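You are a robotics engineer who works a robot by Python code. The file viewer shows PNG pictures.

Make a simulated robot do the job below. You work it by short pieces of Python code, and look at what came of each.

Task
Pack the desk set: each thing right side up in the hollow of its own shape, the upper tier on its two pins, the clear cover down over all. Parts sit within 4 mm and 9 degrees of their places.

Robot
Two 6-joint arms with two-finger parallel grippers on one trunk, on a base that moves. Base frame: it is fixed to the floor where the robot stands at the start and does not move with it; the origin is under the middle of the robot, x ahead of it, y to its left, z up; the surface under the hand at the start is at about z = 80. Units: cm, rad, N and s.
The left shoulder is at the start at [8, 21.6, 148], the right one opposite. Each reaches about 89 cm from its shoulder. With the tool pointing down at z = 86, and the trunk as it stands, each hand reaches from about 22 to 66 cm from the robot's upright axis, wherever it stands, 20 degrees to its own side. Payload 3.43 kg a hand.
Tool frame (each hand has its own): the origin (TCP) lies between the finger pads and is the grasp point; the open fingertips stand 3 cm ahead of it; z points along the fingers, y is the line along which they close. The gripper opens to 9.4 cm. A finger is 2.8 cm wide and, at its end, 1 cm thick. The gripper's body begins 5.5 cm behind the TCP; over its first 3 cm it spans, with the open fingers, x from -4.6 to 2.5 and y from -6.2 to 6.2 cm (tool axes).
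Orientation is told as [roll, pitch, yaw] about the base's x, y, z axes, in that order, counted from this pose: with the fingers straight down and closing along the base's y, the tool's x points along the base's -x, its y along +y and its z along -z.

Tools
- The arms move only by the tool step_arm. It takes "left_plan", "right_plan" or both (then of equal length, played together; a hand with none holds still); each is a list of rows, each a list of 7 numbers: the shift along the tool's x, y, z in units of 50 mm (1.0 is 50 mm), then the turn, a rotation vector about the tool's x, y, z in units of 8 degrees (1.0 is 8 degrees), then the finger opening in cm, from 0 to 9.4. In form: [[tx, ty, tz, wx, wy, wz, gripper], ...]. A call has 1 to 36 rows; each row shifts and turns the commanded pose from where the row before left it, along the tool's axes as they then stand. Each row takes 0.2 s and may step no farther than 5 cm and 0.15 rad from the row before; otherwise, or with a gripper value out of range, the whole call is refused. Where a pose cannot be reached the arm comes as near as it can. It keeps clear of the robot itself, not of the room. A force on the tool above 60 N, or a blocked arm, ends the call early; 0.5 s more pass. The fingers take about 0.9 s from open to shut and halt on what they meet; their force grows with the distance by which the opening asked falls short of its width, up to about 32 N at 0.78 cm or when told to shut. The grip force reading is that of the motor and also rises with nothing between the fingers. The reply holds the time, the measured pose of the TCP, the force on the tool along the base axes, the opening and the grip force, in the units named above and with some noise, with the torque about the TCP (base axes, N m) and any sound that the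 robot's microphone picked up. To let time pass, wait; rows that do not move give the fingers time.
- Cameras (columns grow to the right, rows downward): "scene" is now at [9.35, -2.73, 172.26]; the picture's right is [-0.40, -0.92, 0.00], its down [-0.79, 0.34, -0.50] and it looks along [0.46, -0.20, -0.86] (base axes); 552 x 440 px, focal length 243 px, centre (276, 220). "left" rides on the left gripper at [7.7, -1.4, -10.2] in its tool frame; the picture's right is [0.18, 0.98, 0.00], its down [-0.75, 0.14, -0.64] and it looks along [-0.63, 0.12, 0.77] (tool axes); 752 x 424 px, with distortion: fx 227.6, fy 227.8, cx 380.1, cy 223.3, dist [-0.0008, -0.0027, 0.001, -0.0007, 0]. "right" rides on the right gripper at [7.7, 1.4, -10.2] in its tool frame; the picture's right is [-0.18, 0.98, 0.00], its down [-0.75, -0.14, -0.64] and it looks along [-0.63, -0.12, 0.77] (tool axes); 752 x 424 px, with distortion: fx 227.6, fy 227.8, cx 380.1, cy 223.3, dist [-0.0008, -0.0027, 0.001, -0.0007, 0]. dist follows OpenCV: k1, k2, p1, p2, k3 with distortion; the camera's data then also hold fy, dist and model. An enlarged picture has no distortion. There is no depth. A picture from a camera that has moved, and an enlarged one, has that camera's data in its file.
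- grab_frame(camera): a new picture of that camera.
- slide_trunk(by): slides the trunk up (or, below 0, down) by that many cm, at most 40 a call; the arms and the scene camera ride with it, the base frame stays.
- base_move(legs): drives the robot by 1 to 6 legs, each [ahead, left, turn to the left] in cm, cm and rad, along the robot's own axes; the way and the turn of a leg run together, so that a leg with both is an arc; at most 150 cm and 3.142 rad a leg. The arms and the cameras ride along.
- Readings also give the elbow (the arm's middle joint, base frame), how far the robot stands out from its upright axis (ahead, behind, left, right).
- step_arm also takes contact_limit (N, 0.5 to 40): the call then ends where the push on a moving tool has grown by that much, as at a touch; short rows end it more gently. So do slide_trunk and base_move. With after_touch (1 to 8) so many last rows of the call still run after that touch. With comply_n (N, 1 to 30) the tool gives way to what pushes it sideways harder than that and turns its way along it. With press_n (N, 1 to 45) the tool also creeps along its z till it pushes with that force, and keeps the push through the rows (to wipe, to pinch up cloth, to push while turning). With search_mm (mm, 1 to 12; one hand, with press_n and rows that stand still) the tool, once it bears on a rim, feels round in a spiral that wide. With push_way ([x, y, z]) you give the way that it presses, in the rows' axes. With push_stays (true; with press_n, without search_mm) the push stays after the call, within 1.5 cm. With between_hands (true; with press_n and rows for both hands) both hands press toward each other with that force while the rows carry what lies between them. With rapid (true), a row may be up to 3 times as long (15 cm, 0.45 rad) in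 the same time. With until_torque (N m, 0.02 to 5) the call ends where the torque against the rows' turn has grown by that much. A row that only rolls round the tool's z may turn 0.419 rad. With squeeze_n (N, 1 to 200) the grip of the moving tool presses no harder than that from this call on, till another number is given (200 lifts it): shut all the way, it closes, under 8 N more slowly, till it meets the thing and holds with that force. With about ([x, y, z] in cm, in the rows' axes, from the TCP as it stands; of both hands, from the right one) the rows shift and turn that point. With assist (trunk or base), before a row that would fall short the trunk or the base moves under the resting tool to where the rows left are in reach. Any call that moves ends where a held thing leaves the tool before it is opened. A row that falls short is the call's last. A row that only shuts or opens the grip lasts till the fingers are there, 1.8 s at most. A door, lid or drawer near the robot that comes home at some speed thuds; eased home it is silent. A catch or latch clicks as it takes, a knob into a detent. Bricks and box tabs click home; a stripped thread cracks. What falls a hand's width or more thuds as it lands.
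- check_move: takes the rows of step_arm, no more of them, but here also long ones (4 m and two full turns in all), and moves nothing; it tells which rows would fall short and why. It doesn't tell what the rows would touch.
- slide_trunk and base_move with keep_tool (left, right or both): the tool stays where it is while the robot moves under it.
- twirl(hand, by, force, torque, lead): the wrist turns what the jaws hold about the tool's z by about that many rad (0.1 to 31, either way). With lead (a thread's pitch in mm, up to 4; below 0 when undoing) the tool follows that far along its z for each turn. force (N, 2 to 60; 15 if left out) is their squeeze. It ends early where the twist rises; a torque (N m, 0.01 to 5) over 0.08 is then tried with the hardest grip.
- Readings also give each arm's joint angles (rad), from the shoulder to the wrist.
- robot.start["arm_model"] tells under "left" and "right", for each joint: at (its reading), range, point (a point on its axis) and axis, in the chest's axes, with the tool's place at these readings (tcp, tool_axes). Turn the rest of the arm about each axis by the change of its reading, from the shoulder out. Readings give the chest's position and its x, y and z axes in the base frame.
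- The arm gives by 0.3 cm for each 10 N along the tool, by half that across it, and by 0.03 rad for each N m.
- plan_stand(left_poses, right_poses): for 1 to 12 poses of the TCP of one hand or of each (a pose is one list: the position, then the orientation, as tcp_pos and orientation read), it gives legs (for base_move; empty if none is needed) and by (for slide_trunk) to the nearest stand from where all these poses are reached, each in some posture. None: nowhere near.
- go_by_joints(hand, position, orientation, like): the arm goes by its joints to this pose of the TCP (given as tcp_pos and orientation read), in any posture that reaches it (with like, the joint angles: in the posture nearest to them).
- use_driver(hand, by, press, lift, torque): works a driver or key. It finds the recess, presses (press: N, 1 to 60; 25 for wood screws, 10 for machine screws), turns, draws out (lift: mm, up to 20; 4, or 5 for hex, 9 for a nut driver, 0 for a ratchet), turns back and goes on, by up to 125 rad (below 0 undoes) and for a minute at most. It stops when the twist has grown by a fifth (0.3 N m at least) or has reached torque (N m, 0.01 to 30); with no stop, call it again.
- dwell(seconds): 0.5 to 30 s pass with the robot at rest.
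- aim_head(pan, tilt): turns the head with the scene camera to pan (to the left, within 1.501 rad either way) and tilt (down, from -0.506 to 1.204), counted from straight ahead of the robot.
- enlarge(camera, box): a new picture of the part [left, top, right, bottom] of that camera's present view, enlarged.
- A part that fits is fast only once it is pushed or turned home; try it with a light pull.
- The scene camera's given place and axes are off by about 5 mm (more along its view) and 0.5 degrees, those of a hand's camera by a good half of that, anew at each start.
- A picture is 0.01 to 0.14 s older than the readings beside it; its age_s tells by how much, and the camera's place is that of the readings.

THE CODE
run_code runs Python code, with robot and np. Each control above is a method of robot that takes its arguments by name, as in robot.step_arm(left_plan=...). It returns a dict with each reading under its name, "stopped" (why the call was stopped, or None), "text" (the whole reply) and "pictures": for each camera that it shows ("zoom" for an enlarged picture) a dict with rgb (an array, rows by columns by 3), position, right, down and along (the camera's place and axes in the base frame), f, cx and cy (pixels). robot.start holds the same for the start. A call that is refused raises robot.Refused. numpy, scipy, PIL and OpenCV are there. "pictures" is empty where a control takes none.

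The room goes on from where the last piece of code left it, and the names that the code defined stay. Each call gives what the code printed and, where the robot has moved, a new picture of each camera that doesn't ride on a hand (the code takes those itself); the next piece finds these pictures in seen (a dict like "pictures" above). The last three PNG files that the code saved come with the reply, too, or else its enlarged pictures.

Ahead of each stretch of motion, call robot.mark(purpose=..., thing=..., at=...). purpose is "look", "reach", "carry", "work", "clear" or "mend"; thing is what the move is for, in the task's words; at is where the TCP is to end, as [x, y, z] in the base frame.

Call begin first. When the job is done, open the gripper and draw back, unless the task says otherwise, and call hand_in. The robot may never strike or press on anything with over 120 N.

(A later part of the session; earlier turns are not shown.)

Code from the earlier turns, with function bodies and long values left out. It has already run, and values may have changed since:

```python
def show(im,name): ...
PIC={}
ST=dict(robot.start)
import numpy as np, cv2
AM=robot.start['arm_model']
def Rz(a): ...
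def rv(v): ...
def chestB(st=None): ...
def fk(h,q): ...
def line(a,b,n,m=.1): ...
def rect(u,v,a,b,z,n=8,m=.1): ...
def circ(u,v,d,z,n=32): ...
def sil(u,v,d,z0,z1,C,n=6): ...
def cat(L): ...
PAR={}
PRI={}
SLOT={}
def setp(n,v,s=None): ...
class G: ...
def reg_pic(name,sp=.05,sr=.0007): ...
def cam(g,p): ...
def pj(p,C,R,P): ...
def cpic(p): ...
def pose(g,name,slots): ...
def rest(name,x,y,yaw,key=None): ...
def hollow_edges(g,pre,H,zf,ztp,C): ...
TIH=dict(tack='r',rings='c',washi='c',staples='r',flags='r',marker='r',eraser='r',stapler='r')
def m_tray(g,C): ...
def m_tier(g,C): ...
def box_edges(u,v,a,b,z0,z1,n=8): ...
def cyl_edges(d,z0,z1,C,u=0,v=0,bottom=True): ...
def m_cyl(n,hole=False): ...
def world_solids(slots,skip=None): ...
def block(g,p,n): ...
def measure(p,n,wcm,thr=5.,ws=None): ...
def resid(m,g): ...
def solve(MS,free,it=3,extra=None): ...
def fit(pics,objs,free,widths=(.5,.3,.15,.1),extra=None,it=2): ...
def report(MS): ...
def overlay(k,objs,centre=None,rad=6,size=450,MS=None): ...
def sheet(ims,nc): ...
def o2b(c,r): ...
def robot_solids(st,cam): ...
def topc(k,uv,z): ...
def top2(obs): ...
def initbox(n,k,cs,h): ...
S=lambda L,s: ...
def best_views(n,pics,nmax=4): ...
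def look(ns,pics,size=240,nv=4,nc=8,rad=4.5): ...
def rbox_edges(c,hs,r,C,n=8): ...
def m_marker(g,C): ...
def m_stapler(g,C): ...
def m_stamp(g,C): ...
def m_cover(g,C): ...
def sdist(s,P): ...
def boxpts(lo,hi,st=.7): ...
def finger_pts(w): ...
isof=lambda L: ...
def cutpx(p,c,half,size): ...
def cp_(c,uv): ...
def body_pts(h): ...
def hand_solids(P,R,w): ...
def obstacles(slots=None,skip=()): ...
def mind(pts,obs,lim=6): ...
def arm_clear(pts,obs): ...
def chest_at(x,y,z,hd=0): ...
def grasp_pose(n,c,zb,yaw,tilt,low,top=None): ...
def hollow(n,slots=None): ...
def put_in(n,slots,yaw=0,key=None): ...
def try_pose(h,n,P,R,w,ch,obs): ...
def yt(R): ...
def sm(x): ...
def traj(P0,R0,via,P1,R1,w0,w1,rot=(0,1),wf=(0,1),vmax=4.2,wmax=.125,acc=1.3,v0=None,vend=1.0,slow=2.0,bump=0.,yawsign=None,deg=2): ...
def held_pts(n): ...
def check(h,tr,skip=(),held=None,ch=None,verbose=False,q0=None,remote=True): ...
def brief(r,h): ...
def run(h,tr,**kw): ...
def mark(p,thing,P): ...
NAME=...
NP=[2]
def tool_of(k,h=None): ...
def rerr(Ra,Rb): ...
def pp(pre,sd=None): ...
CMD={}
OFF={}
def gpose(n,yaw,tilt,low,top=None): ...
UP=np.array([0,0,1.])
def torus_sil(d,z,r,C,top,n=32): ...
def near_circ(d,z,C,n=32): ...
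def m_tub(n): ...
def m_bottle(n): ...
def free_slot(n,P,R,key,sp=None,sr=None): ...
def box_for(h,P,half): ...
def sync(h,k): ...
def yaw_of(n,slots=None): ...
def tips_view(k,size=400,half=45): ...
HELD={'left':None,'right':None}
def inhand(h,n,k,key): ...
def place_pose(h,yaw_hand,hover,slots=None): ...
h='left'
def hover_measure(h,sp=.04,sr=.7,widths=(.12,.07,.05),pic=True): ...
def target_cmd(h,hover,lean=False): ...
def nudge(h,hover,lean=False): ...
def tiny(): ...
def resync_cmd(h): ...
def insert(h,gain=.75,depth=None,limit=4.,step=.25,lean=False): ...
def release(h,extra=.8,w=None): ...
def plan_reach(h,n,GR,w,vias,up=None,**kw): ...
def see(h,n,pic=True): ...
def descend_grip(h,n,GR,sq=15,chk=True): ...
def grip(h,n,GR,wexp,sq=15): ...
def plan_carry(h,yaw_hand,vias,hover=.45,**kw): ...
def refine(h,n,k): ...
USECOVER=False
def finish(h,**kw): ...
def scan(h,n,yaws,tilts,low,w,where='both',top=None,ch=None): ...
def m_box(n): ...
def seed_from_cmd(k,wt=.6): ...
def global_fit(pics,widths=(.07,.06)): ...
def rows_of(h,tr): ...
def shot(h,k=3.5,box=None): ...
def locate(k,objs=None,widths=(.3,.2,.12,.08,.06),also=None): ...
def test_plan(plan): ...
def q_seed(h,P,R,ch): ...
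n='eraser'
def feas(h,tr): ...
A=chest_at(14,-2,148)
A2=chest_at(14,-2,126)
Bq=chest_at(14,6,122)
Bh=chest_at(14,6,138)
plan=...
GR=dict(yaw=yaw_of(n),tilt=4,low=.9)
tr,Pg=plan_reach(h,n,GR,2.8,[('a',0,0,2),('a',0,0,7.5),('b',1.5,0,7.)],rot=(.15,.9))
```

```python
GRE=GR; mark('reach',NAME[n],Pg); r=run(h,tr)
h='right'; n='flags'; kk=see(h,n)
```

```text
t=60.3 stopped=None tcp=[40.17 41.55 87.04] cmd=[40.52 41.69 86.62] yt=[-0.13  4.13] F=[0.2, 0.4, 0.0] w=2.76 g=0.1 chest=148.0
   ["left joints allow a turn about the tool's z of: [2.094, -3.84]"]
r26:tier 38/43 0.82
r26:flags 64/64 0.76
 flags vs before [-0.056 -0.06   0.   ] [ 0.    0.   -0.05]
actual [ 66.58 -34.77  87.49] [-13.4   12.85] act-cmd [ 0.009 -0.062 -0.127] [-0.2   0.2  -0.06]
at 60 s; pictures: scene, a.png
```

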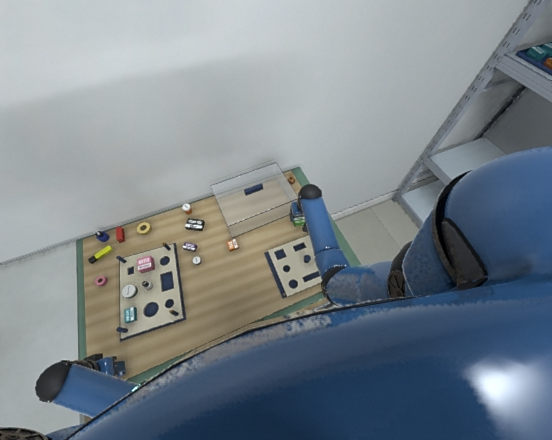

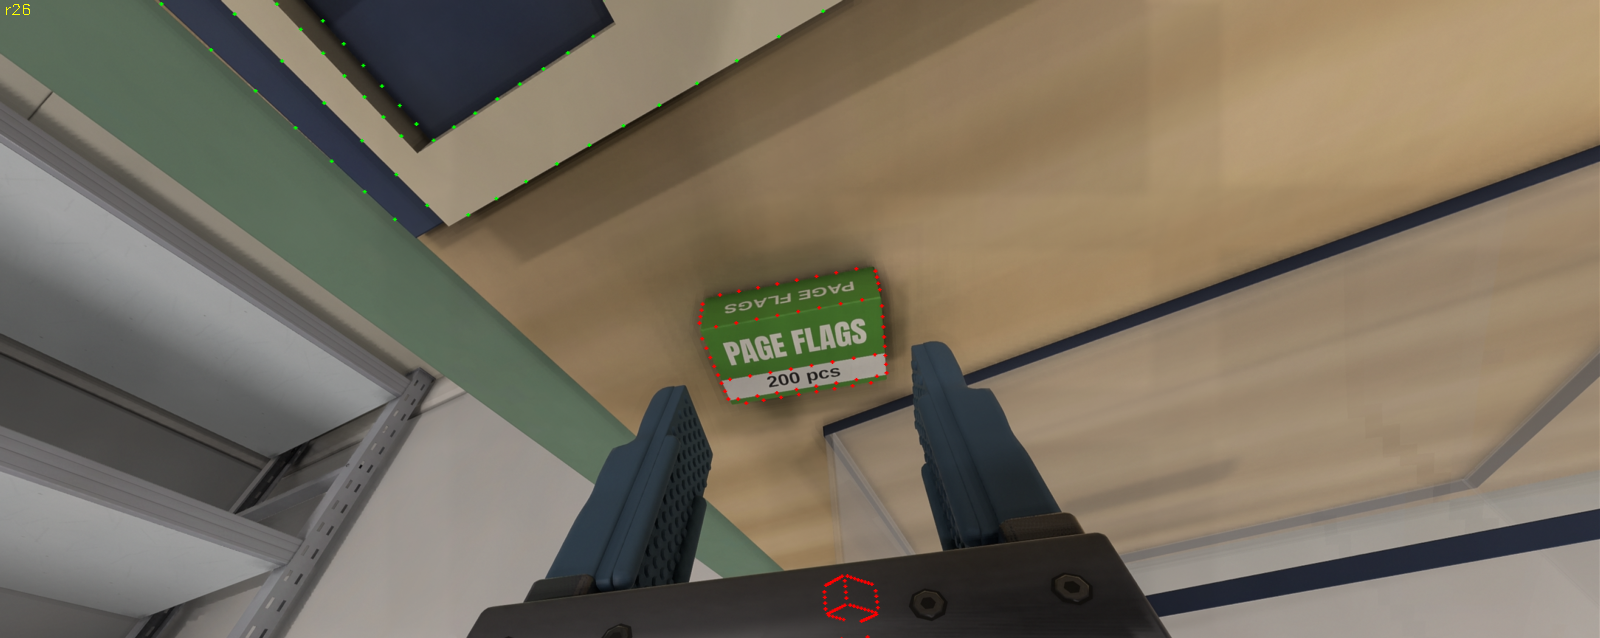

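```python
def fids(k,n): return [m for m,s in PIC[k]['slots'].items() if m!=n and s is not None and s[0]!='in' and (m!='cover' or USECOVER)]
def joint(k,n,key):
    MS,sd=fit([k],fids(k,n)+[n],lambda x:x.startswith((key+'.',f'pic.{k}.')),(.12,.08,.06)); report(MS); return MS
def see(h,n,pic=True):
    P,R=pose(G(),n,SLOT); key=f'{n}@p{NP[0]}'; rest(n,P[0],P[1],yaw_of(n),key); k=shot(h)
    fit([k],fids(k,n),lambda x:x.startswith(f'pic.{k}.'),(.3,.2,.12,.08)) if any(measure(PIC[k],m,.3) for m in fids(k,n)) else None
    fit([k],[n],lambda x:x.startswith(key+'.'),(.3,.15,.08)); MS=joint(k,n,key)
    P1,R1=pose(G(),n,SLOT); print(f' {n} vs before',np.round(P1-P,3),rerr(R1,R)); sync(h,k)
    show(overlay(k,[m for m in SLOT if m!='cover'],None,size=1600),'a.png') if pic else tiny()
    m=[m for m in MS if m['n']==n][0]; assert np.median(abs(m['r']))<.8 and len(m['r'])>.75*m['nvis'] and np.linalg.norm(P1-P)<.3,'thing not as expected'
    return k
def inhand(h,n,k,key):
    p=PIC[k]; P,R=pose(G(),n,SLOT); rest(n,P[0],P[1],yaw_of(n),key); p['slots']=dict(SLOT)
    fit([k],fids(k,n),lambda x:x.startswith(f'pic.{k}.'),(.3,.2,.12,.08)) if any(measure(PIC[k],m,.3) for m in fids(k,n)) else None
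    fit([k],[n],lambda x:x.startswith(key+'.'),(.25,.15,.08)); MS=joint(k,n,key)
    P1,R1=pose(G(),n,SLOT); print(' moved by',np.round(P1-P,3),rerr(R1,R))
    Pt,Rt=tool_of(k); HELD[h]=(n,(P1-Pt)@Rt,Rt.T@R1,ST[h+'_width'],held_pts(n)); sync(h,k)
    print(' in tool',np.round(HELD[h][1],3),'yaw rel',round(yaw_of(n)-yt(Rt)[0],2),'tips above its bottom',round(low_tip(Pt,Rt)-P1[2],3))
    show(overlay(k,[m for m in SLOT if m!='cover'],None,size=1600),'g.png')
    return MS
def low_tip(P,R): return min((P+R@[x,0,3])[2] for x in(-1.4,1.4))
joint(kk,n,SLOT[n][1]); sync(h,kk)
GR=dict(yaw=yaw_of(n)-90,tilt=13,low=.88)
kk=grip(h,n,GR,5.8)
tr,Ph=plan_carry(h,-1,[('a',0,0,1.5),('a',0,0,3.8),('b',0,0,2.4),('b',0,0,1)],hover=.5)
check(h,tr,held=HELD[h])
```

```text
r26:tier 38/43 0.84; r26:flags 64/64 0.33
actual [ 66.56 -34.68  87.61] [-13.39  12.84] act-cmd [-0.006  0.024 -0.012] [-0.17  0.2  -0.05]
4 rows; ik -0.0 -@0 | mg 0.73 j5@0 | ext 8.5 -@3 | fing 0.88 table@3 | body 1.36 cover@3 | arm 10.9 cover@3 | other 24 -@0
t=63.0 stopped=None tcp=[ 66.36 -34.8   85.1 ] cmd=[ 66.55 -34.75  84.99] yt=[-13.38  12.83] F=[-0.3, -0.6, -0.7] w=5.72 g=12.6 chest=148.0
   ["right joints allow a turn about the tool's z of: [2.967, -2.967]"]
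r27:tier 41/47 1.15; r27:flags 48/49 0.57
 moved by [-0.009 -0.15   0.   ] [0.   0.   0.22]
actual [ 66.55 -34.96  84.86] [-13.45  12.97] act-cmd [ 0.006 -0.209 -0.132] [-0.1   0.05 -0.02]
 in tool [0.588 0.083 3.968] yaw rel 90.24 tips above its bottom 0.761
11 rows; ik -0.0 -@0 | mg 0.62 j5@6 | ext 8.9 -@0 | fing 1.17 tier@10 | body 1.4 cover@0 | arm 11.3 cover@0 | other 24 -@0 | held 0.42 tier@10
  held: [0.66, 1.71, 2.95, 3.56, 3.21, 2.73, 2.68, 2.46, 1.9, 1.05, 0.42]
   every row is in reach
at 63 s; pictures: scene, g.png
```

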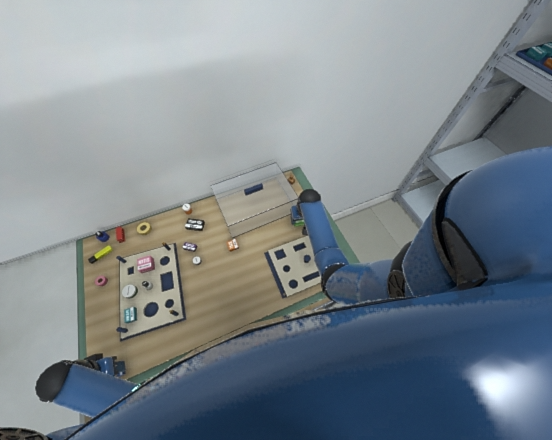

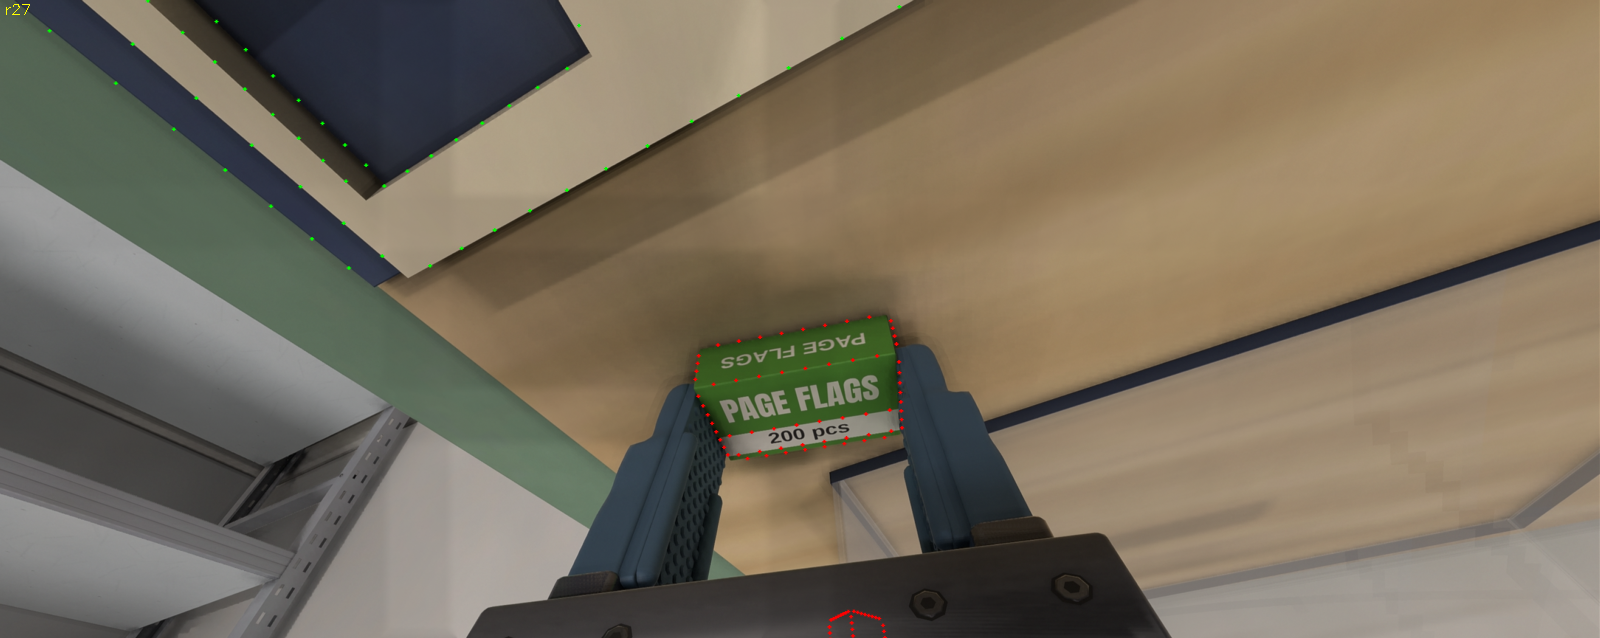

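```python
tr,Ph=plan_carry(h,-1,[('a',0,0,1.5),('a',0,0,3.8),('b',0,0,2.4),('b',0,0,1)],hover=.6)
mark('carry',NAME[n],Ph-UP*1.3); r=run(h,tr+[tr[-1]]); kk=hover_measure(h)
for hh in TIH:
    for a_ in 'uv': PRI[f'tier.{hh}.{a_}']=(PRI[f'tier.{hh}.{a_}'][0],.008)
tp=[x for x in PIC if x in('s0','s1','r0','r1','l2','l4','s3','s5','s8','r7','r26','r27',kk)]
def refit_tier(tp):
    for w in(.12,.08,.06):
        MS=[]
        for k in tp:
            p=PIC[k]; ws=world_solids(p['slots'])
            for n_,s in p['slots'].items():
                if s is None or s[0]!='rest' or n_=='cover': continue
                m=measure(p,n_,w,ws=ws)
                if m and m['nvis']>=10: MS.append(m)
        sd=solve(MS,lambda x:x.startswith(('tier','pic.')) or '@g' in x or '@p' in x,2)
    report([m for m in MS if m['n']=='tier']); return sd
sd=refit_tier(tp); pp('tier')
show(overlay(kk,[m for m in SLOT if m!='cover'],None,size=1600),'a.png')
```

```text
t=65.6 stopped=None tcp=[ 55.27 -37.77  86.82] cmd=[ 55.61 -37.8   86.69] yt=[-1.29 13.29] F=[-0.5, 0.5, -0.2] w=5.72 g=13.2 chest=148.0
   ["right joints allow a turn about the tool's z of: [3.316, -2.443]"]
r28:tier 220/241 0.21; r28:tack 35/35 0.39; r28:pad 6/6 0.23
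 held resid 0.74 -> r28:flags 49/49 0.41
 slip(tool) [-0.007 -0.01   0.012] [-0.03928208  0.55134318  0.03843981]
actual [ 55.47 -37.92  86.79] [-1.35 13.12] act-cmd [-0.146 -0.12   0.103] [-0.05 -0.15 -0.03]
 flags bottom - hollow floor [-0.129 -0.051  1.542] above rim 0.747 yaw err -0.07 lean [ 0.4  -0.01]
s0:tier 91/94 0.16; r0:tier 104/116 0.19; s1:tier 286/290 0.23; r1:tier 42/46 0.06; l2:tier 243/289 0.15; s3:tier 287/290 0.22; l4:tier 251/296 0.16; s5:tier 287/290 0.21; r7:tier 38/43 0.13; s8:tier 348/357 0.20; r26:tier 38/43 0.27; r27:tier 43/48 0.42; r28:tier 219/240 0.15
tier {'@0.x': 49.688, '@0.y': -29.173, '@0.yaw': -91.092, '.t': 0.397, '.d': 0.797, '.L': 24.822, '.W': 19.45, '.L2': 28.416, '.kd': 2.76, '.kh': 4.203, '.ku': 0.006, '.kv': 0.002, '.hu': 13.017, '.hv': -8.524, '.hd': 0.844, '.tack.u': -8.503, '.tack.v': 6.409, '.tack.a': 4.065, '.tack.b': 4.072, '.rings.u': -8.501, '.rings.v': 0.008, '.rings.a': 3.05, '.rings.b': 0.0, '.washi.u': -8.5, '.washi.v': -6.395, '.washi.a': 3.625, '.washi.b': 0.0, '.staples.u': 0.0, '.staples.v': 6.405, '.staples.a': 5.164, '.staples.b': 2.761, '.flags.u': 8.505, '.flags.v': 6.399, '.flags.a': 5.978, '.flags.b': 3.548, '.marker.u': 0.0, '.marker.v': -6.397, '.marker.a': 8.941, '.marker.b': 2.353, '.eraser.u': 8.503, '.eraser.v': 0.002, '.eraser.a': 4.182, '.eraser.b': 1.977, '.stapler.u': 8.5, '.stapler.v': -6.4, '.stapler.a': 6.4, '.stapler.b': 2.46, '.ks': 2.188, '.kt': 0.3}
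at 66 s; pictures: scene, a.png
```

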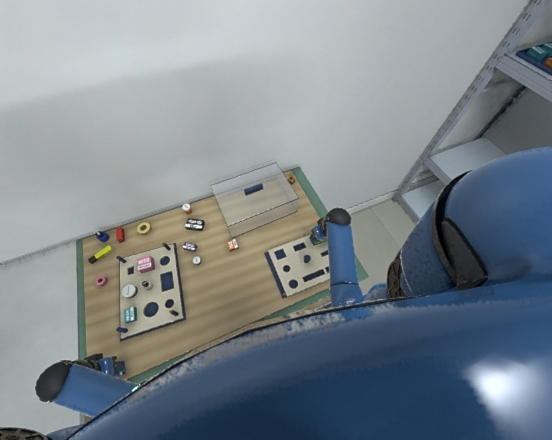

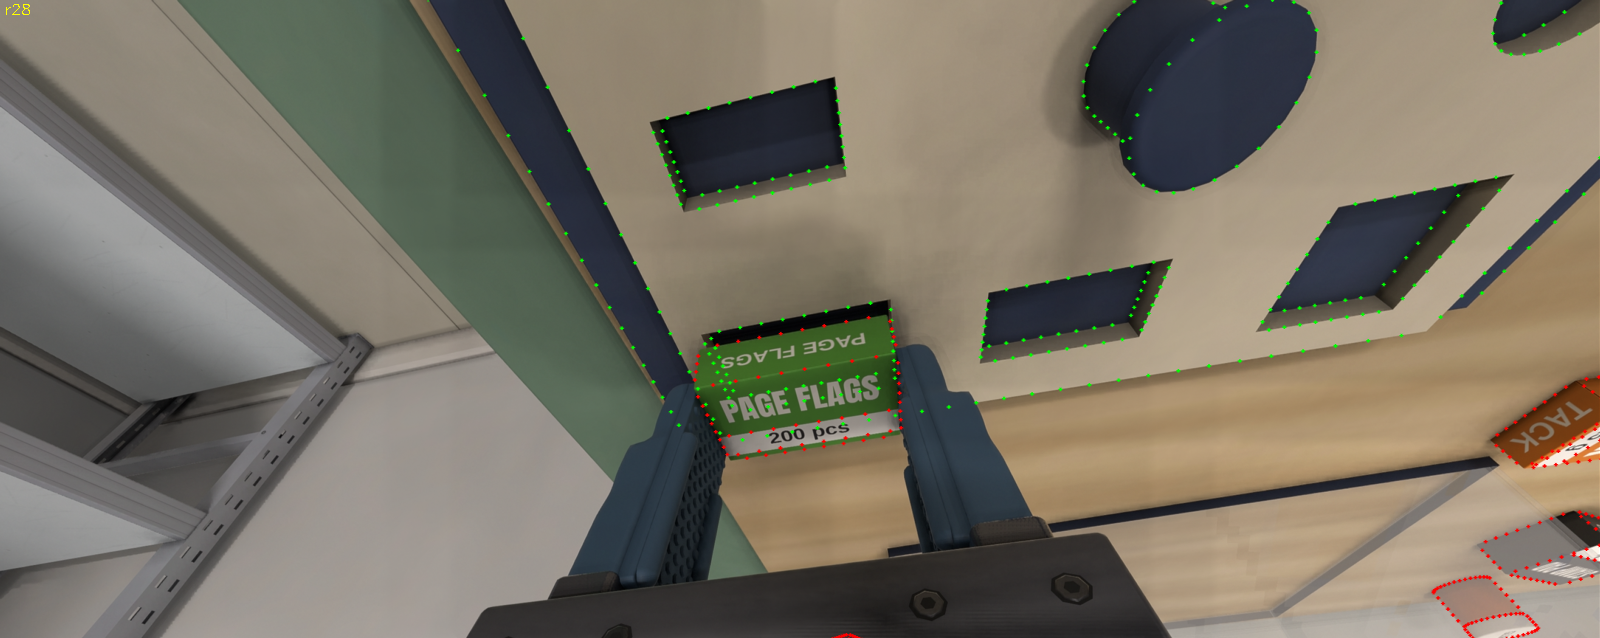

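```python
def reheld(h,kg,kh,sp=.05,sr=.7):
    n=HELD[h][0]
    if kg:
        P1,R1=pose(G(),n,PIC[kg]['slots']); Pt,Rt=tool_of(kg); HELD[h]=(n,(P1-Pt)@Rt,Rt.T@R1)+HELD[h][3:]; print(' in tool',np.round(HELD[h][1],3),'tips',round(low_tip(Pt,Rt)-P1[2],3))
    n,p_,R_=HELD[h][:3]; key=PIC[kh]['slots'][n][1]; Pt,Rt=tool_of(kh); Pa,Ra=Pt+Rt@p_,Rt@R_; free_slot(n,Pa,Ra,key,sp,sr)
    MS,sd=fit([kh],[n],lambda x:x.startswith(key+'.'),(.12,.07,.05)); report(MS); P,R=pose(G(),n,SLOT); print(' slip',np.round((P-Pa)@Rt,3),rerr(R,Ra)@Rt)
    HELD[h]=(n,(P-Pt)@Rt,Rt.T@R)+HELD[h][3:]; sync(h,kh); par,c,hy=hollow(n)
    print(f' {n} bottom - hollow floor',np.round(P-c,3),'yaw err',round((yaw_of(n)-hy+45)%90-45,2),'lean',np.round(np.degrees(R[:2,2]),2))
reheld(h,'r27',kk)
def finish(h,**kw):
    n=HELD[h][0]; par,c,_=hollow(n); d=PAR[par+'.d']; Pt,Rt=CMD[h][0]+OFF[h],CMD[h][1]
    tips=low_tip(Pt,Rt)-pose(G(),n,SLOT)[0][2]; depth=min(d-.03,tips-.12); print(' tips',round(tips,2),'depth',round(depth,2))
    r=insert(h,depth=depth,**kw); k=hover_measure(h,sp=.1,sr=2); dz=pose(G(),n,SLOT)[0][2]-c[2]
    return r['stopped'] is None and dz<d-depth+.25,dz
print(finish(h,gain=.9))
```

```text
in tool [0.553 0.056 4.024] tips 0.808
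r28:flags 49/49 0.37
 slip [ 0.003 -0.002 -0.002] [-0.01632663  0.74008815 -0.06002472]
actual [ 55.47 -37.9   86.8 ] [-1.37 13.1 ] act-cmd [-0.145 -0.106  0.114] [-0.06 -0.13 -0.05]
 flags bottom - hollow floor [-0.084 -0.071  1.505] yaw err 0.02 lean [0.58 0.05]
 tips 0.81 depth 0.69
t=67.7 stopped=stopped in row 6 (right hand): the force on the tool changed by as much as was asked; the commanded pose now lies on the row's line, as far along as the tool got tcp=[ 55.39 -37.62  85.51] cmd=[ 55.69 -37.73  85.3 ] yt=[-1.29 13.29] F=[0.9, 0.4, -0.6] w=5.72 g=12.5 chest=148.0
   ["right joints allow a turn about the tool's z of: [3.316, -2.443]", "stopped in row 6 (right hand): the force on the tool changed by as much as was asked; the commanded pose now lies on the row's line, as far along as the tool got"]
r29:tier 213/234 0.18; r29:tack 20/20 0.18
 held resid 0.44 -> r29:flags 44/54 0.39
 slip(tool) [-0.022 -0.027  0.035] [0.11870184 0.13780153 0.0540427 ]
actual [ 55.55 -37.82  85.36] [-1.38 13.11] act-cmd [-0.136 -0.085  0.064] [-0.08 -0.14 -0.04]
 flags bottom - hollow floor [ 0.03  -0.015  0.032] above rim -0.765 yaw err -0.07 lean [0.72 0.17]
(False, np.float64(0.03204678220123469))
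at 68 s; pictures: scene, a.png
```

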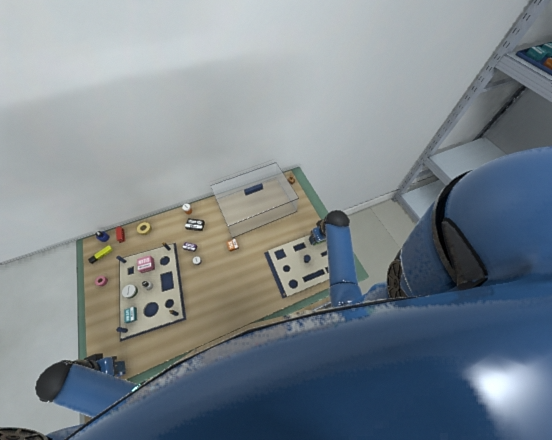

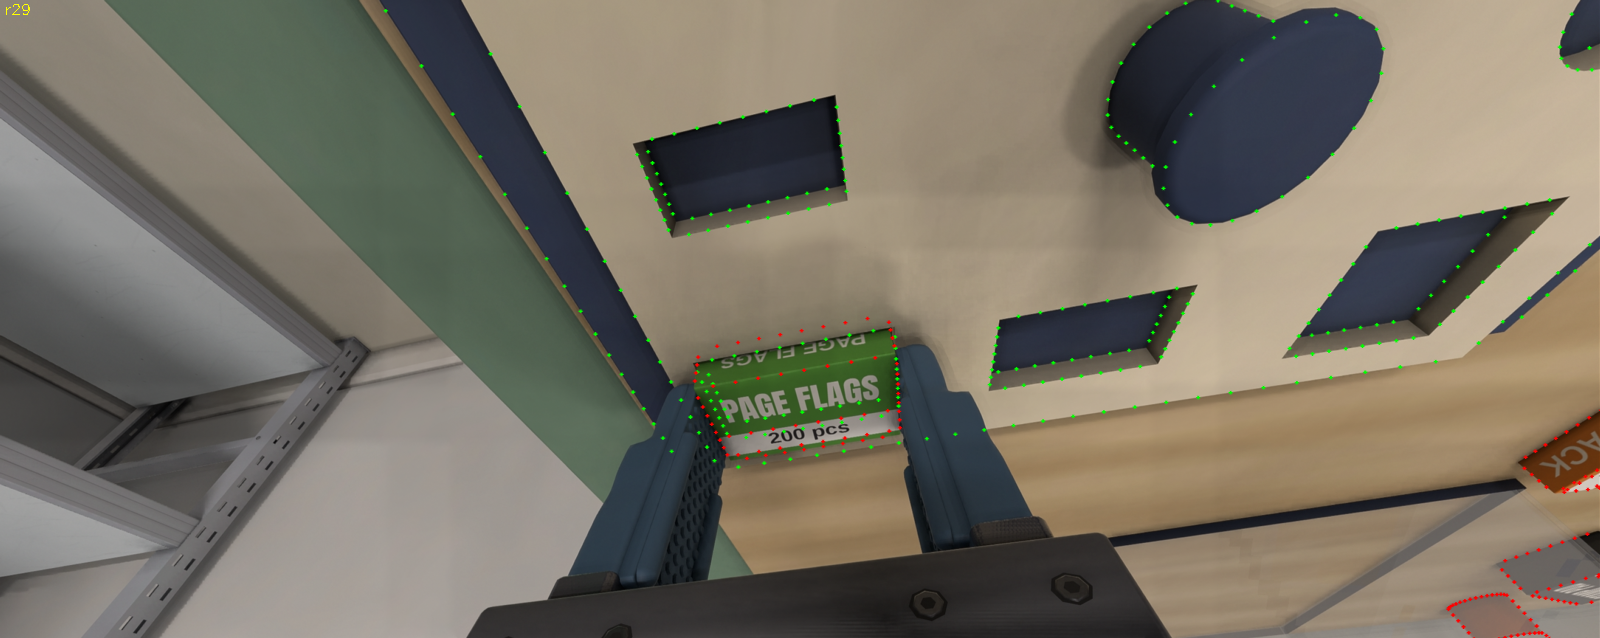

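```python
s=open('lib2.py').read(); i=s.index('def measure'); j=s.index('def resid'); m_=s[i:j]
m_=m_.replace("    if 'cover' in p['slots']","""    if sl[0]=='free' and (n in TRH or n in TIH):
        par='tray' if n in TRH else 'tier'; Pp,Rp=pose(G(),par,p['slots']); Q=(P-Pp)@Rp
        V&=~((Q[:,2]<PAR[par+'.t']+PAR[par+'.d']+.06)&(abs(Q[:,0])<PAR[par+'.L']/2)&(abs(Q[:,1])<PAR[par+'.W']/2))
    if 'cover' in p['slots']""")
exec(m_)
def finish(h,**kw):
    n=HELD[h][0]; par,c,_=hollow(n); d=PAR[par+'.d']; Pt,Rt=CMD[h][0]+OFF[h],CMD[h][1]
    tips=low_tip(Pt,Rt)-pose(G(),n,SLOT)[0][2]; depth=min(d-.05,tips-.17); print(' tips',round(tips,2),'depth',round(depth,2))
    r=insert(h,depth=depth,**kw); k=hover_measure(h,sp=.06,sr=1.5); dz=pose(G(),n,SLOT)[0][2]-c[2]
    return dz<d-depth+.25,dz
def fold(h):  # make my record of the aim equal to the measured pose
    P,R,w=CMD[h]; CMD[h]=(P+OFF[h]*.6,R,w); OFF[h]=OFF[h]*.4
fold(h); release(h,.7)
n='tack'; GR=dict(yaw=(yaw_of(n)+45)%90-45,tilt=15,low=.9)
tr,Pg=plan_reach(h,n,GR,4.8,[('a',0,0,1.5),('a',0,0,5.5),('b',-4,-3,4),('b',-.6,0,2)],rot=(.15,.9))
check(h,tr,verbose=True); tiny()
```

```text
t=69.1 stopped=None tcp=[ 55.38 -37.67  85.49] cmd=[ 55.61 -37.78  85.33] yt=[-1.29 13.18] F=[-0.1, 0.1, -0.3] w=6.46 g=0.1 chest=148.0
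   ["right joints allow a turn about the tool's z of: [3.316, -2.443]"]
0 [ 55.6 -37.8  86.1] [-1. 13.] 6.4 ik=-0.0- mg=0.7j5 ext=15.4- fing=0.46flags body=6- arm=16.2tier other=24-
1 [ 55.6 -37.8  88. ] [-1. 13.] 6.4 ik=-0.0- mg=0.64j5 ext=16.9- fing=1.83flags body=6- arm=18.1tier other=24-
2 [ 55.6 -37.6  89.4] [-1. 13.] 6.4 ik=-0.0- mg=0.6j5 ext=17.9- fing=3.12flags body=6- arm=19.2tier other=24-
3 [ 56.1 -35.7  90.1] [-1. 13.] 6.4 ik=-0.0- mg=0.58j5 ext=18.7- fing=3.83flags body=6- arm=19.5tier other=24-
4 [ 56.9 -32.5  90.5] [-1. 13.] 6.4 ik=-0.0- mg=0.57j5 ext=19.2- fing=4.28flags body=6- arm=19.6tier other=24-
5 [ 57.9 -28.6  90.8] [-1. 13.] 6.1 ik=-0.0- mg=0.58j5 ext=19.4- fing=5.05flags body=6- arm=19.8tier other=24-
6 [ 58.9 -24.6  90.9] [-1. 14.] 5.8 ik=-0.0- mg=0.58j5 ext=19.1- fing=5.56tier body=6- arm=20.1tier other=24-
7 [ 59.9 -20.7  90.9] [-1. 14.] 5.4 ik=-0.0- mg=0.59j5 ext=18.4- fing=5.57tier body=6- arm=19.6cover other=24-
8 [ 60.9 -16.7  90.8] [-1. 14.] 5.1 ik=-0.0- mg=0.6j5 ext=17.3- fing=5.57tier body=6- arm=18.8cover other=24-
9 [ 62.1 -12.8  90.7] [-1. 15.] 4.8 ik=-0.0- mg=0.6j5 ext=15.9- fing=5.74tier body=6- arm=18.0cover other=24-
10 [63.3 -9.  90.5] [-1. 15.] 4.8 ik=-0.0- mg=0.62j5 ext=14.0- fing=5.16tack body=6- arm=17.0cover other=24-
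11 [64.5 -6.5 90.1] [-1. 15.] 4.8 ik=-0.0- mg=0.64j5 ext=12.2- fing=4.47tack body=6- arm=15.9cover other=24-
12 [66.  -5.2 89. ] [-1. 15.] 4.8 ik=-0.0- mg=0.7j5 ext=10.1- fing=3.12tack body=4.54cover arm=14.2cover other=24-
13 [66.9 -4.7 87.6] [-1. 15.] 4.8 ik=-0.0- mg=0.75j5 ext=8.4- fing=1.82tack body=2.91cover arm=12.6cover other=24-
14 [67.1 -4.7 86.9] [-1. 15.] 4.8 ik=-0.0- mg=0.78j5 ext=7.7- fing=1.19tack body=2.15cover arm=11.9cover other=24-
15 rows; ik -0.0 -@0 | mg 0.57 j5@4 | ext 7.7 -@14 | fing 0.46 flags@0 | body 2.15 cover@14 | arm 11.9 cover@14 | other 24 -@0
   every row is in reach
at 69 s; pictures: scene, t.png
```

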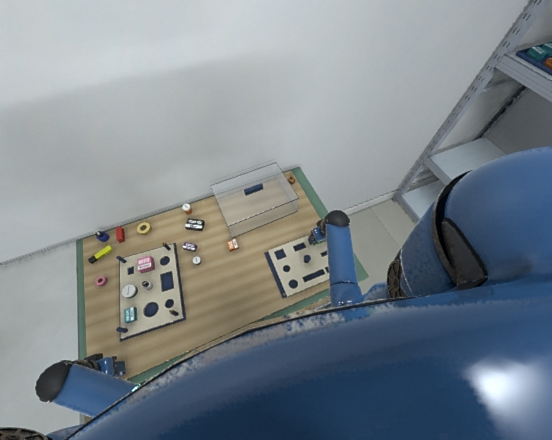

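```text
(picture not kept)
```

```python
tr,Pg=plan_reach(h,n,GR,4.8,[('a',0,0,1.5),('a',0,0,4.3),('b',-4,-3,2.8),('b',-.6,0,1.5)],rot=(.15,.9))
check(h,tr,remote=False); mark('reach',NAME[n],Pg); r=run(h,tr); kk=see(h,n,False)
GR['yaw']=(yaw_of(n)+45)%90-45
kg=grip(h,n,GR,3.9)
tr,Ph=plan_carry(h,-1,[('a',0,0,1.5),('a',-.5,0,3.8),('b',0,0,2.4),('b',0,0,1)],hover=.5)
check(h,tr,held=HELD[h])
```

```text
15 rows; ik -0.0 -@0 | mg 0.61 j5@3 | ext 7.7 -@14 | fing 0.46 flags@0 | body 2.15 cover@14 | arm 11.9 cover@14 | other 24 -@0
t=72.8 stopped=None tcp=[66.84 -4.67 87.01] cmd=[67.18 -4.62 86.87] yt=[-1.47 15.01] F=[-0.4, 0.6, 0.5] w=4.85 g=0.1 chest=148.0
   ["right joints allow a turn about the tool's z of: [2.443, -3.491]"]
r30:tray 82/86 0.11; r30:tier 23/27 0.54; r30:pad 8/11 0.29; r30:staples 76/76 0.30; r30:rings 63/63 0.61; r30:tape 93/93 0.14; r30:stapler 33/36 0.68; r30:tack 69/69 0.39
 tack vs before [0.009 0.003 0.   ] [0.   0.   0.04]
actual [67.04 -4.64 86.96] [-1.64 14.93] act-cmd [-0.138 -0.02   0.088] [ 0.01  0.07 -0.27]
3 rows; ik -0.0 -@0 | mg 0.8 j5@0 | ext 6.4 -@2 | fing 0.9 table@2 | body 1.07 cover@2 | arm 10.3 cover@2 | other 24 -@0
t=75.0 stopped=None tcp=[66.97 -4.65 85.08] cmd=[67.3  -4.62 84.93] yt=[-1.16 14.9 ] F=[-1.0, -0.2, 1.2] w=3.83 g=12.9 chest=148.0
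   ["right joints allow a turn about the tool's z of: [2.443, -3.491]"]
r31:tray 57/57 0.21; r31:tier 11/14 0.18; r31:staples 76/76 0.34; r31:rings 63/63 0.56; r31:tape 86/86 0.10; r31:stapler 24/28 0.73; r31:tack 58/58 0.37
 moved by [-0.056  0.002  0.   ] [0.   0.   0.06]
actual [67.24 -4.66 85.03] [-1.25 14.95] act-cmd [-0.056 -0.039  0.099] [-0.09  0.05  0.07]
 in tool [0.837 0.024 4.093] yaw rel 179.98 tips above its bottom 0.911
12 rows; ik -0.0 -@0 | mg 0.66 j5@5 | ext 6.9 -@0 | fing 1.47 tier@11 | body 1.22 cover@0 | arm 10.8 cover@0 | other 24 -@0 | held 0.56 tier@11
  held: [0.71, 1.86, 2.26, 3.29, 3.8, 3.7, 2.82, 2.75, 2.57, 2.13, 1.24, 0.56]
   every row is in reach
at 75 s; pictures: scene, t.png, g.png
```

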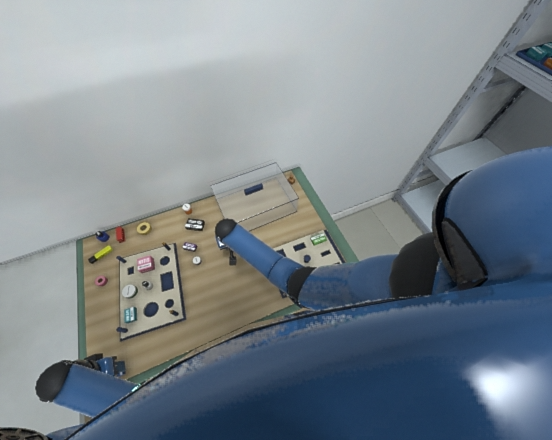

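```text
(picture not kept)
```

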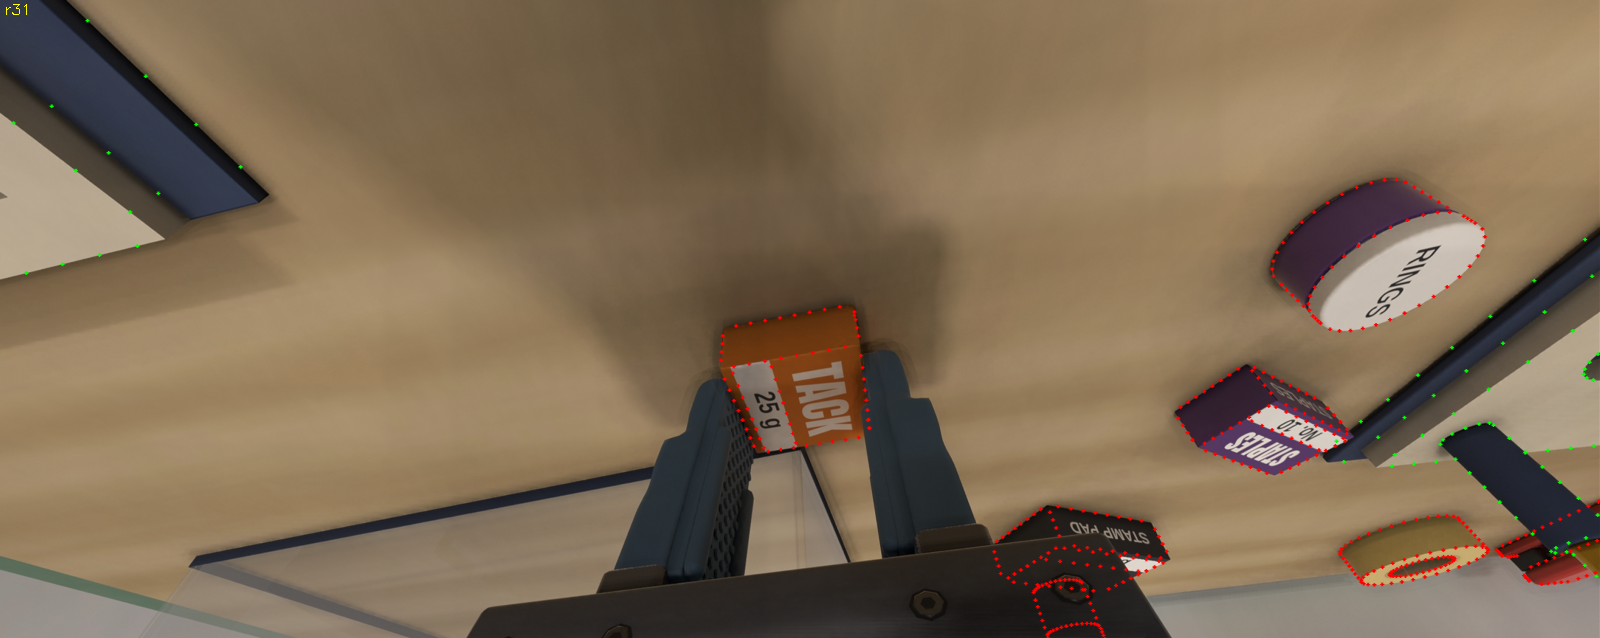

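```python
def hover_err(h):
    n=HELD[h][0]; P,R=pose(G(),n,SLOT); par,c,hy=hollow(n); rnd=n in('pins','rings','glue','ink','fluid','washi','tape')
    return np.linalg.norm((P-c)[:2]),0 if rnd else abs((yaw_of(n)-hy+45)%90-45),np.degrees(np.arccos(R[2,2])),P[2]-c[2]-PAR[par+'.d']
def carry_place(h,tr,Ph,auto=True):
    n=HELD[h][0]; mark('carry',NAME[n],Ph-UP*1.3); r=run(h,tr+[tr[-1]]); assert r['stopped'] is None
    k=hover_measure(h); e=hover_err(h); assert auto and e[0]<.22 and e[1]<.8 and e[2]<1.5 and e[3]>.2,f'hover needs a look {e}'
    ok,dz=finish(h,gain=.85); print('IN' if ok else 'NOT IN',dz); return ok
ok=carry_place(h,tr,Ph)
```

```text
t=77.9 stopped=None tcp=[ 55.99 -20.79  86.81] cmd=[ 56.03 -20.79  86.68] yt=[-1.16 14.9 ] F=[-0.3, -0.2, -0.8] w=3.82 g=15.5 chest=148.0
   ["right joints allow a turn about the tool's z of: [2.793, -3.142]"]
r32:tray 15/15 0.30; r32:tier 219/240 0.23; r32:pad 7/7 0.48; r32:staples 76/76 0.22; r32:rings 33/35 0.38; r32:tape 93/93 0.10
 held resid 0.29 -> r32:tack 53/53 0.24
 slip(tool) [ 0.009  0.005 -0.009] [-0.22601138  0.25553356  0.1011012 ]
actual [ 56.11 -20.83  86.73] [-1.26 14.94] act-cmd [ 0.082 -0.04   0.046] [-0.05  0.01 -0.19]
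 tack bottom - hollow floor [ 0.092 -0.024  1.31 ] above rim 0.513 yaw err -0.22 lean [ 0.26 -0.2 ]
 tips 0.9 depth 0.73
t=79.4 stopped=None tcp=[ 55.74 -20.78  85.63] cmd=[ 55.95 -20.77  85.44] yt=[-0.74 14.9 ] F=[-0.2, 0.3, -0.1] w=3.82 g=15.4 chest=148.0
   ["right joints allow a turn about the tool's z of: [2.793, -3.142]"]
r33:tray 11/11 0.20; r33:tier 201/223 0.23; r33:staples 76/76 0.19; r33:rings 28/29 0.37; r33:tape 93/93 0.12
 held resid 0.22 -> r33:tack 39/39 0.21
 slip(tool) [ 0.004 -0.    -0.005] [ 0.0560244  -0.26119761 -0.08681632]
actual [ 55.97 -20.87  85.51] [-0.78 14.9 ] act-cmd [ 0.012 -0.102  0.072] [-0.02  0.06  0.07]
 tack bottom - hollow floor [-0.065 -0.063  0.093] above rim -0.705 yaw err 0.33 lean [ 0.05 -0.14]
IN 0.09280565234716676
at 79 s; pictures: scene, a.png
```

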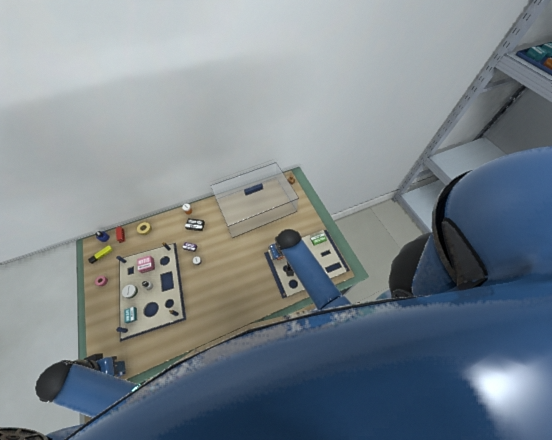

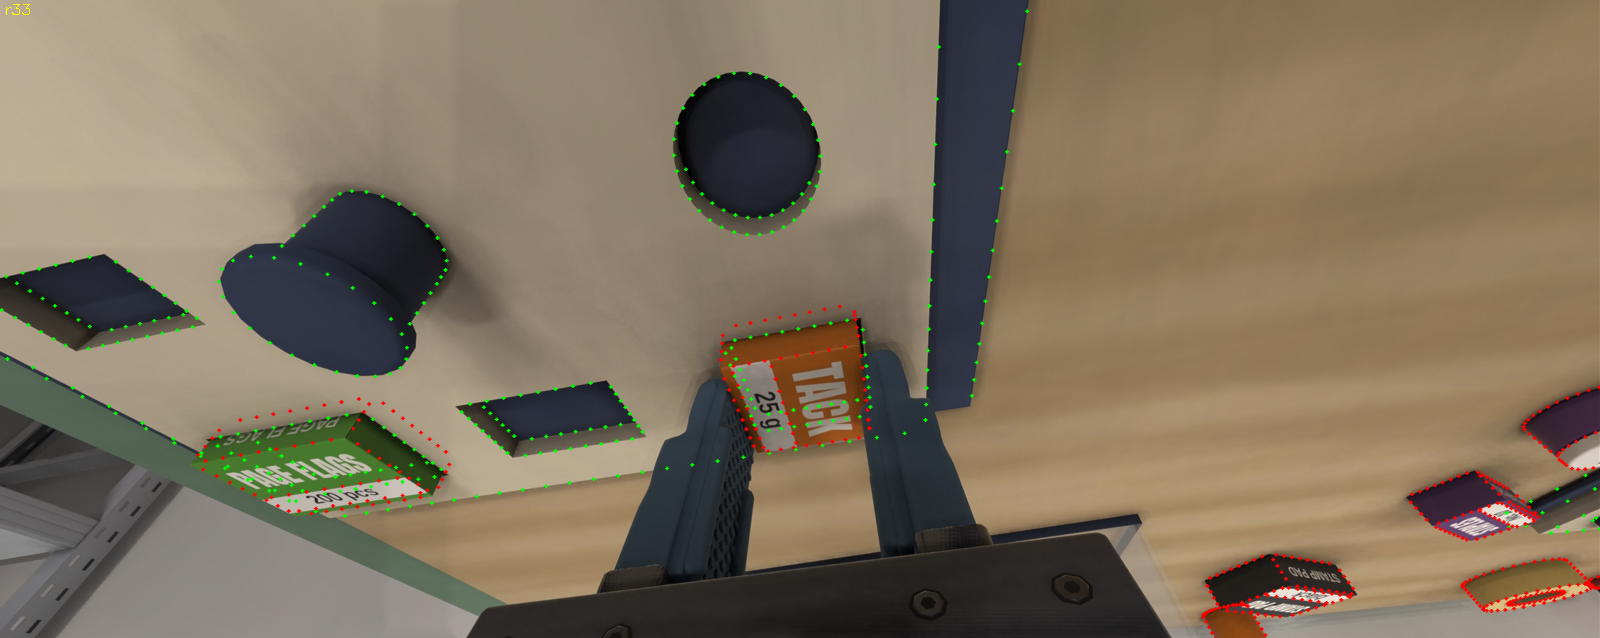

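```python
def target_cmd(h,hover,lean=False):
    n,p_,R_=HELD[h][:3]; P,R=pose(G(),n,SLOT); par,c,hy=hollow(n)
    dy=0 if n in('pins','rings','glue','ink','fluid','washi','tape') else -((yaw_of(n)-hy+45)%90-45)
    dy=np.sign(dy)*max(0,abs(dy)-.2)*.8
    Q=Rz(np.radians(dy))
    if lean: Q=Q@rv(np.cross(R[:,2],UP))
    Pc,Rc,w=CMD[h]; Pt=Pc+OFF[h]; goal=c+UP*(PAR[par+'.d']+hover)
    return goal+Q@(Pt-P)-OFF[h],Q@Rc
def carry_place(h,tr,Ph,auto=True):
    n=HELD[h][0]; mark('carry',NAME[n],Ph-UP*1.3); r=run(h,tr+[tr[-1]]); assert r['stopped'] is None
    k=hover_measure(h); e=hover_err(h); assert auto and e[0]<.2 and e[1]<.8 and e[2]<1.5 and e[3]>.2,f'hover needs a look {e}'
    ok,dz=finish(h,gain=.75); print('IN' if ok else 'NOT IN',dz); return ok
release(h,.7)
n='rings'; GR=dict(yaw=32,tilt=16,low=.95)
tr,Pg=plan_reach(h,n,GR,3.8,[('a',0,0,1.5),('a',0,0,4.3),('b',-1,-2,2.8),('b',0,0,1.5)],rot=(.12,.88))
check(h,tr); mark('reach',NAME[n],Pg); r=run(h,tr); kk=see(h,n,False)
kg=grip(h,n,GR,2.9); refine(h,n,kg)
tr,Ph=plan_carry(h,15,[('a',0,0,1.5),('a',0,0,4.2),('b',0,0,2.8),('b',0,0,1)],hover=.5)
check(h,tr,held=HELD[h])
```

```text
t=79.9 stopped=None tcp=[ 55.74 -20.77  85.6 ] cmd=[ 55.95 -20.77  85.44] yt=[-0.77 14.9 ] F=[0.4, 0.2, -0.1] w=4.54 g=0.0 chest=148.0
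   ["right joints allow a turn about the tool's z of: [2.793, -3.142]"]
16 rows; ik -0.0 -@0 | mg 0.64 j5@4 | ext 3.7 -@15 | fing 0.4 tack@0 | body 6 -@0 | arm 16.2 tier@0 | other 21.2 arm@14
   every row is in reach
t=83.6 stopped=None tcp=[66.08  9.99 87.22] cmd=[66.08 10.11 87.29] yt=[31.99 15.87] F=[1.2, 0.2, -0.3] w=3.81 g=0.1 chest=148.0
   ["right joints allow a turn about the tool's z of: [2.793, -3.142]"]
r34:tray 175/185 0.12; r34:pad 18/18 0.12; r34:staples 51/51 0.25; r34:rings 52/61 0.35
 rings vs before [-0.018  0.007  0.   ] [0.   0.   0.82]
actual [66.35 10.08 87.18] [31.95 15.91] act-cmd [ 0.272 -0.031 -0.109] [-0.06  0.08 -0.05]
3 rows; ik -0.0 -@0 | mg 0.72 j3@2 | ext 2.2 -@2 | fing 0.95 table@2 | body 6 -@0 | arm 14.8 cover@2 | other 21.2 arm@0
t=85.5 stopped=None tcp=[65.76  9.77 85.3 ] cmd=[65.8  10.1  85.19] yt=[31.99 15.81] F=[0.1, -1.3, 1.2] w=2.8 g=12.4 chest=148.0
   ["right joints allow a turn about the tool's z of: [2.793, -3.142]"]
r35:tray 151/158 0.16; r35:pad 9/9 0.17; r35:staples 25/25 0.12; r35:rings 35/43 0.33
 moved by [-0.032 -0.022  0.   ] [ 0.    0.   -0.22]
actual [65.92  9.96 85.26] [32.   15.77] act-cmd [ 0.118 -0.135  0.077] [-0.08  0.22  0.  ]
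 in tool [5.760e-01 1.000e-03 4.416e+00] yaw rel -31.71 tips above its bottom 1.138
r33:rings 28/29 0.27; r34:rings 50/60 0.27; r35:rings 37/43 0.33
{'rings.a': 2.897, 'rings.h': 2.198, 'rings.ab': 2.861, 'rings.hl': 1.651, 'rings.r': 0.122, 'rings.rb': 0.067}
 in tool [5.790e-01 4.000e-03 4.415e+00]
17 rows; ik -0.0 -@0 | mg 0.64 j3@13 | ext 3.0 -@0 | fing 1.68 tier@16 | body 6 -@0 | arm 15.4 cover@0 | other 21.2 arm@0 | held 0.58 tier@16
  held: [0.72, 1.82, 3.04, 3.56, 3.91, 4.16, 4.3, 4.38, 4.42, 4.43, 4.02, 2.81, 2.89, 2.71, 2.1, 1.23, 0.58]
   every row is in reach
at 86 s; pictures: scene, t.png, g.png
```

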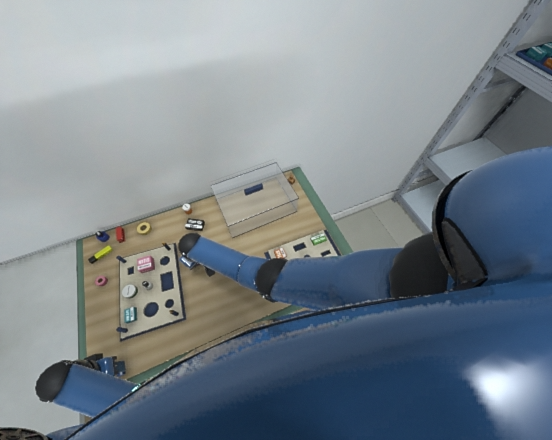

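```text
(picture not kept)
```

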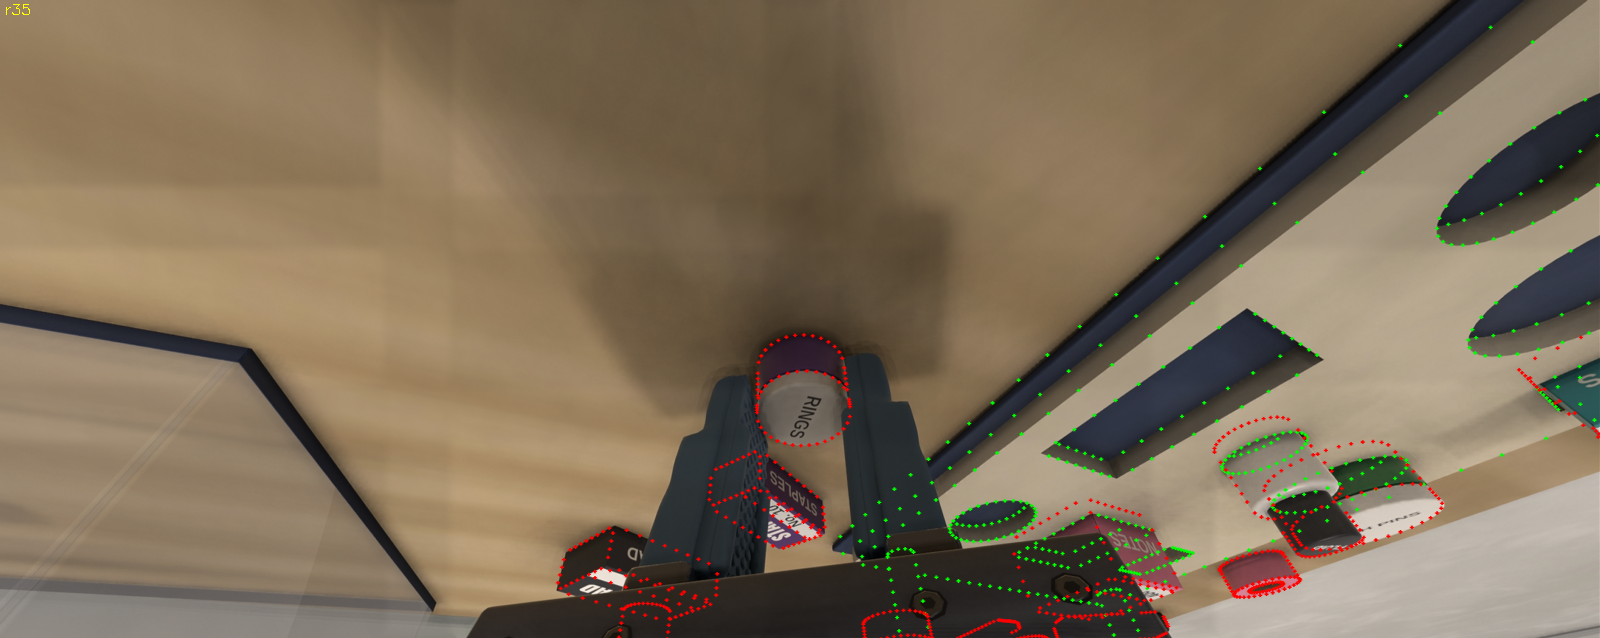

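```python
ok=carry_place(h,tr,Ph)
```

```text
t=89.3 stopped=None tcp=[ 49.03 -21.    86.96] cmd=[ 49.19 -20.79  86.93] yt=[14.98 15.99] F=[-0.1, -0.4, -0.6] w=2.79 g=16.0 chest=148.0
   ["right joints allow a turn about the tool's z of: [3.142, -2.793]"]
r36:tray 101/107 0.15; r36:tier 289/307 0.39; r36:washi 35/43 0.15; r36:marker 7/7 0.20
 held resid 0.36 -> r36:rings 43/43 0.21
 slip(tool) [-0.003  0.01  -0.005] [ 0.00826571 -0.07018719 -0.00233158]
actual [ 49.28 -20.9   86.91] [15.11 16.03] act-cmd [ 0.085 -0.105 -0.019] [-0.01 -0.27  0.11]
 rings bottom - hollow floor [ 0.057 -0.041  1.256] above rim 0.458 yaw err -15.69 lean [-0.34 -0.  ]
 tips 1.13 depth 0.75
t=90.6 stopped=None tcp=[ 48.9  -20.84  85.73] cmd=[ 49.15 -20.76  85.72] yt=[14.98 15.99] F=[0.1, 0.2, -0.2] w=2.79 g=16.2 chest=148.0
   ["right joints allow a turn about the tool's z of: [3.142, -2.793]"]
r37:tray 99/102 0.20; r37:tier 272/290 0.48; r37:washi 35/43 0.16
 held resid 0.16 -> r37:rings 23/23 0.12
 slip(tool) [ 0.005 -0.003 -0.001] [ 0.1409615   0.07063875 -0.04049721]
actual [ 49.16 -20.86  85.78] [15.1  16.02] act-cmd [ 0.015 -0.099  0.062] [-0.01 -0.26  0.1 ]
 rings bottom - hollow floor [-0.061 -0.008  0.13 ] above rim -0.667 yaw err -15.69 lean [-0.3   0.15]
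IN 0.12996341771689401
at 91 s; pictures: scene, a.png
```

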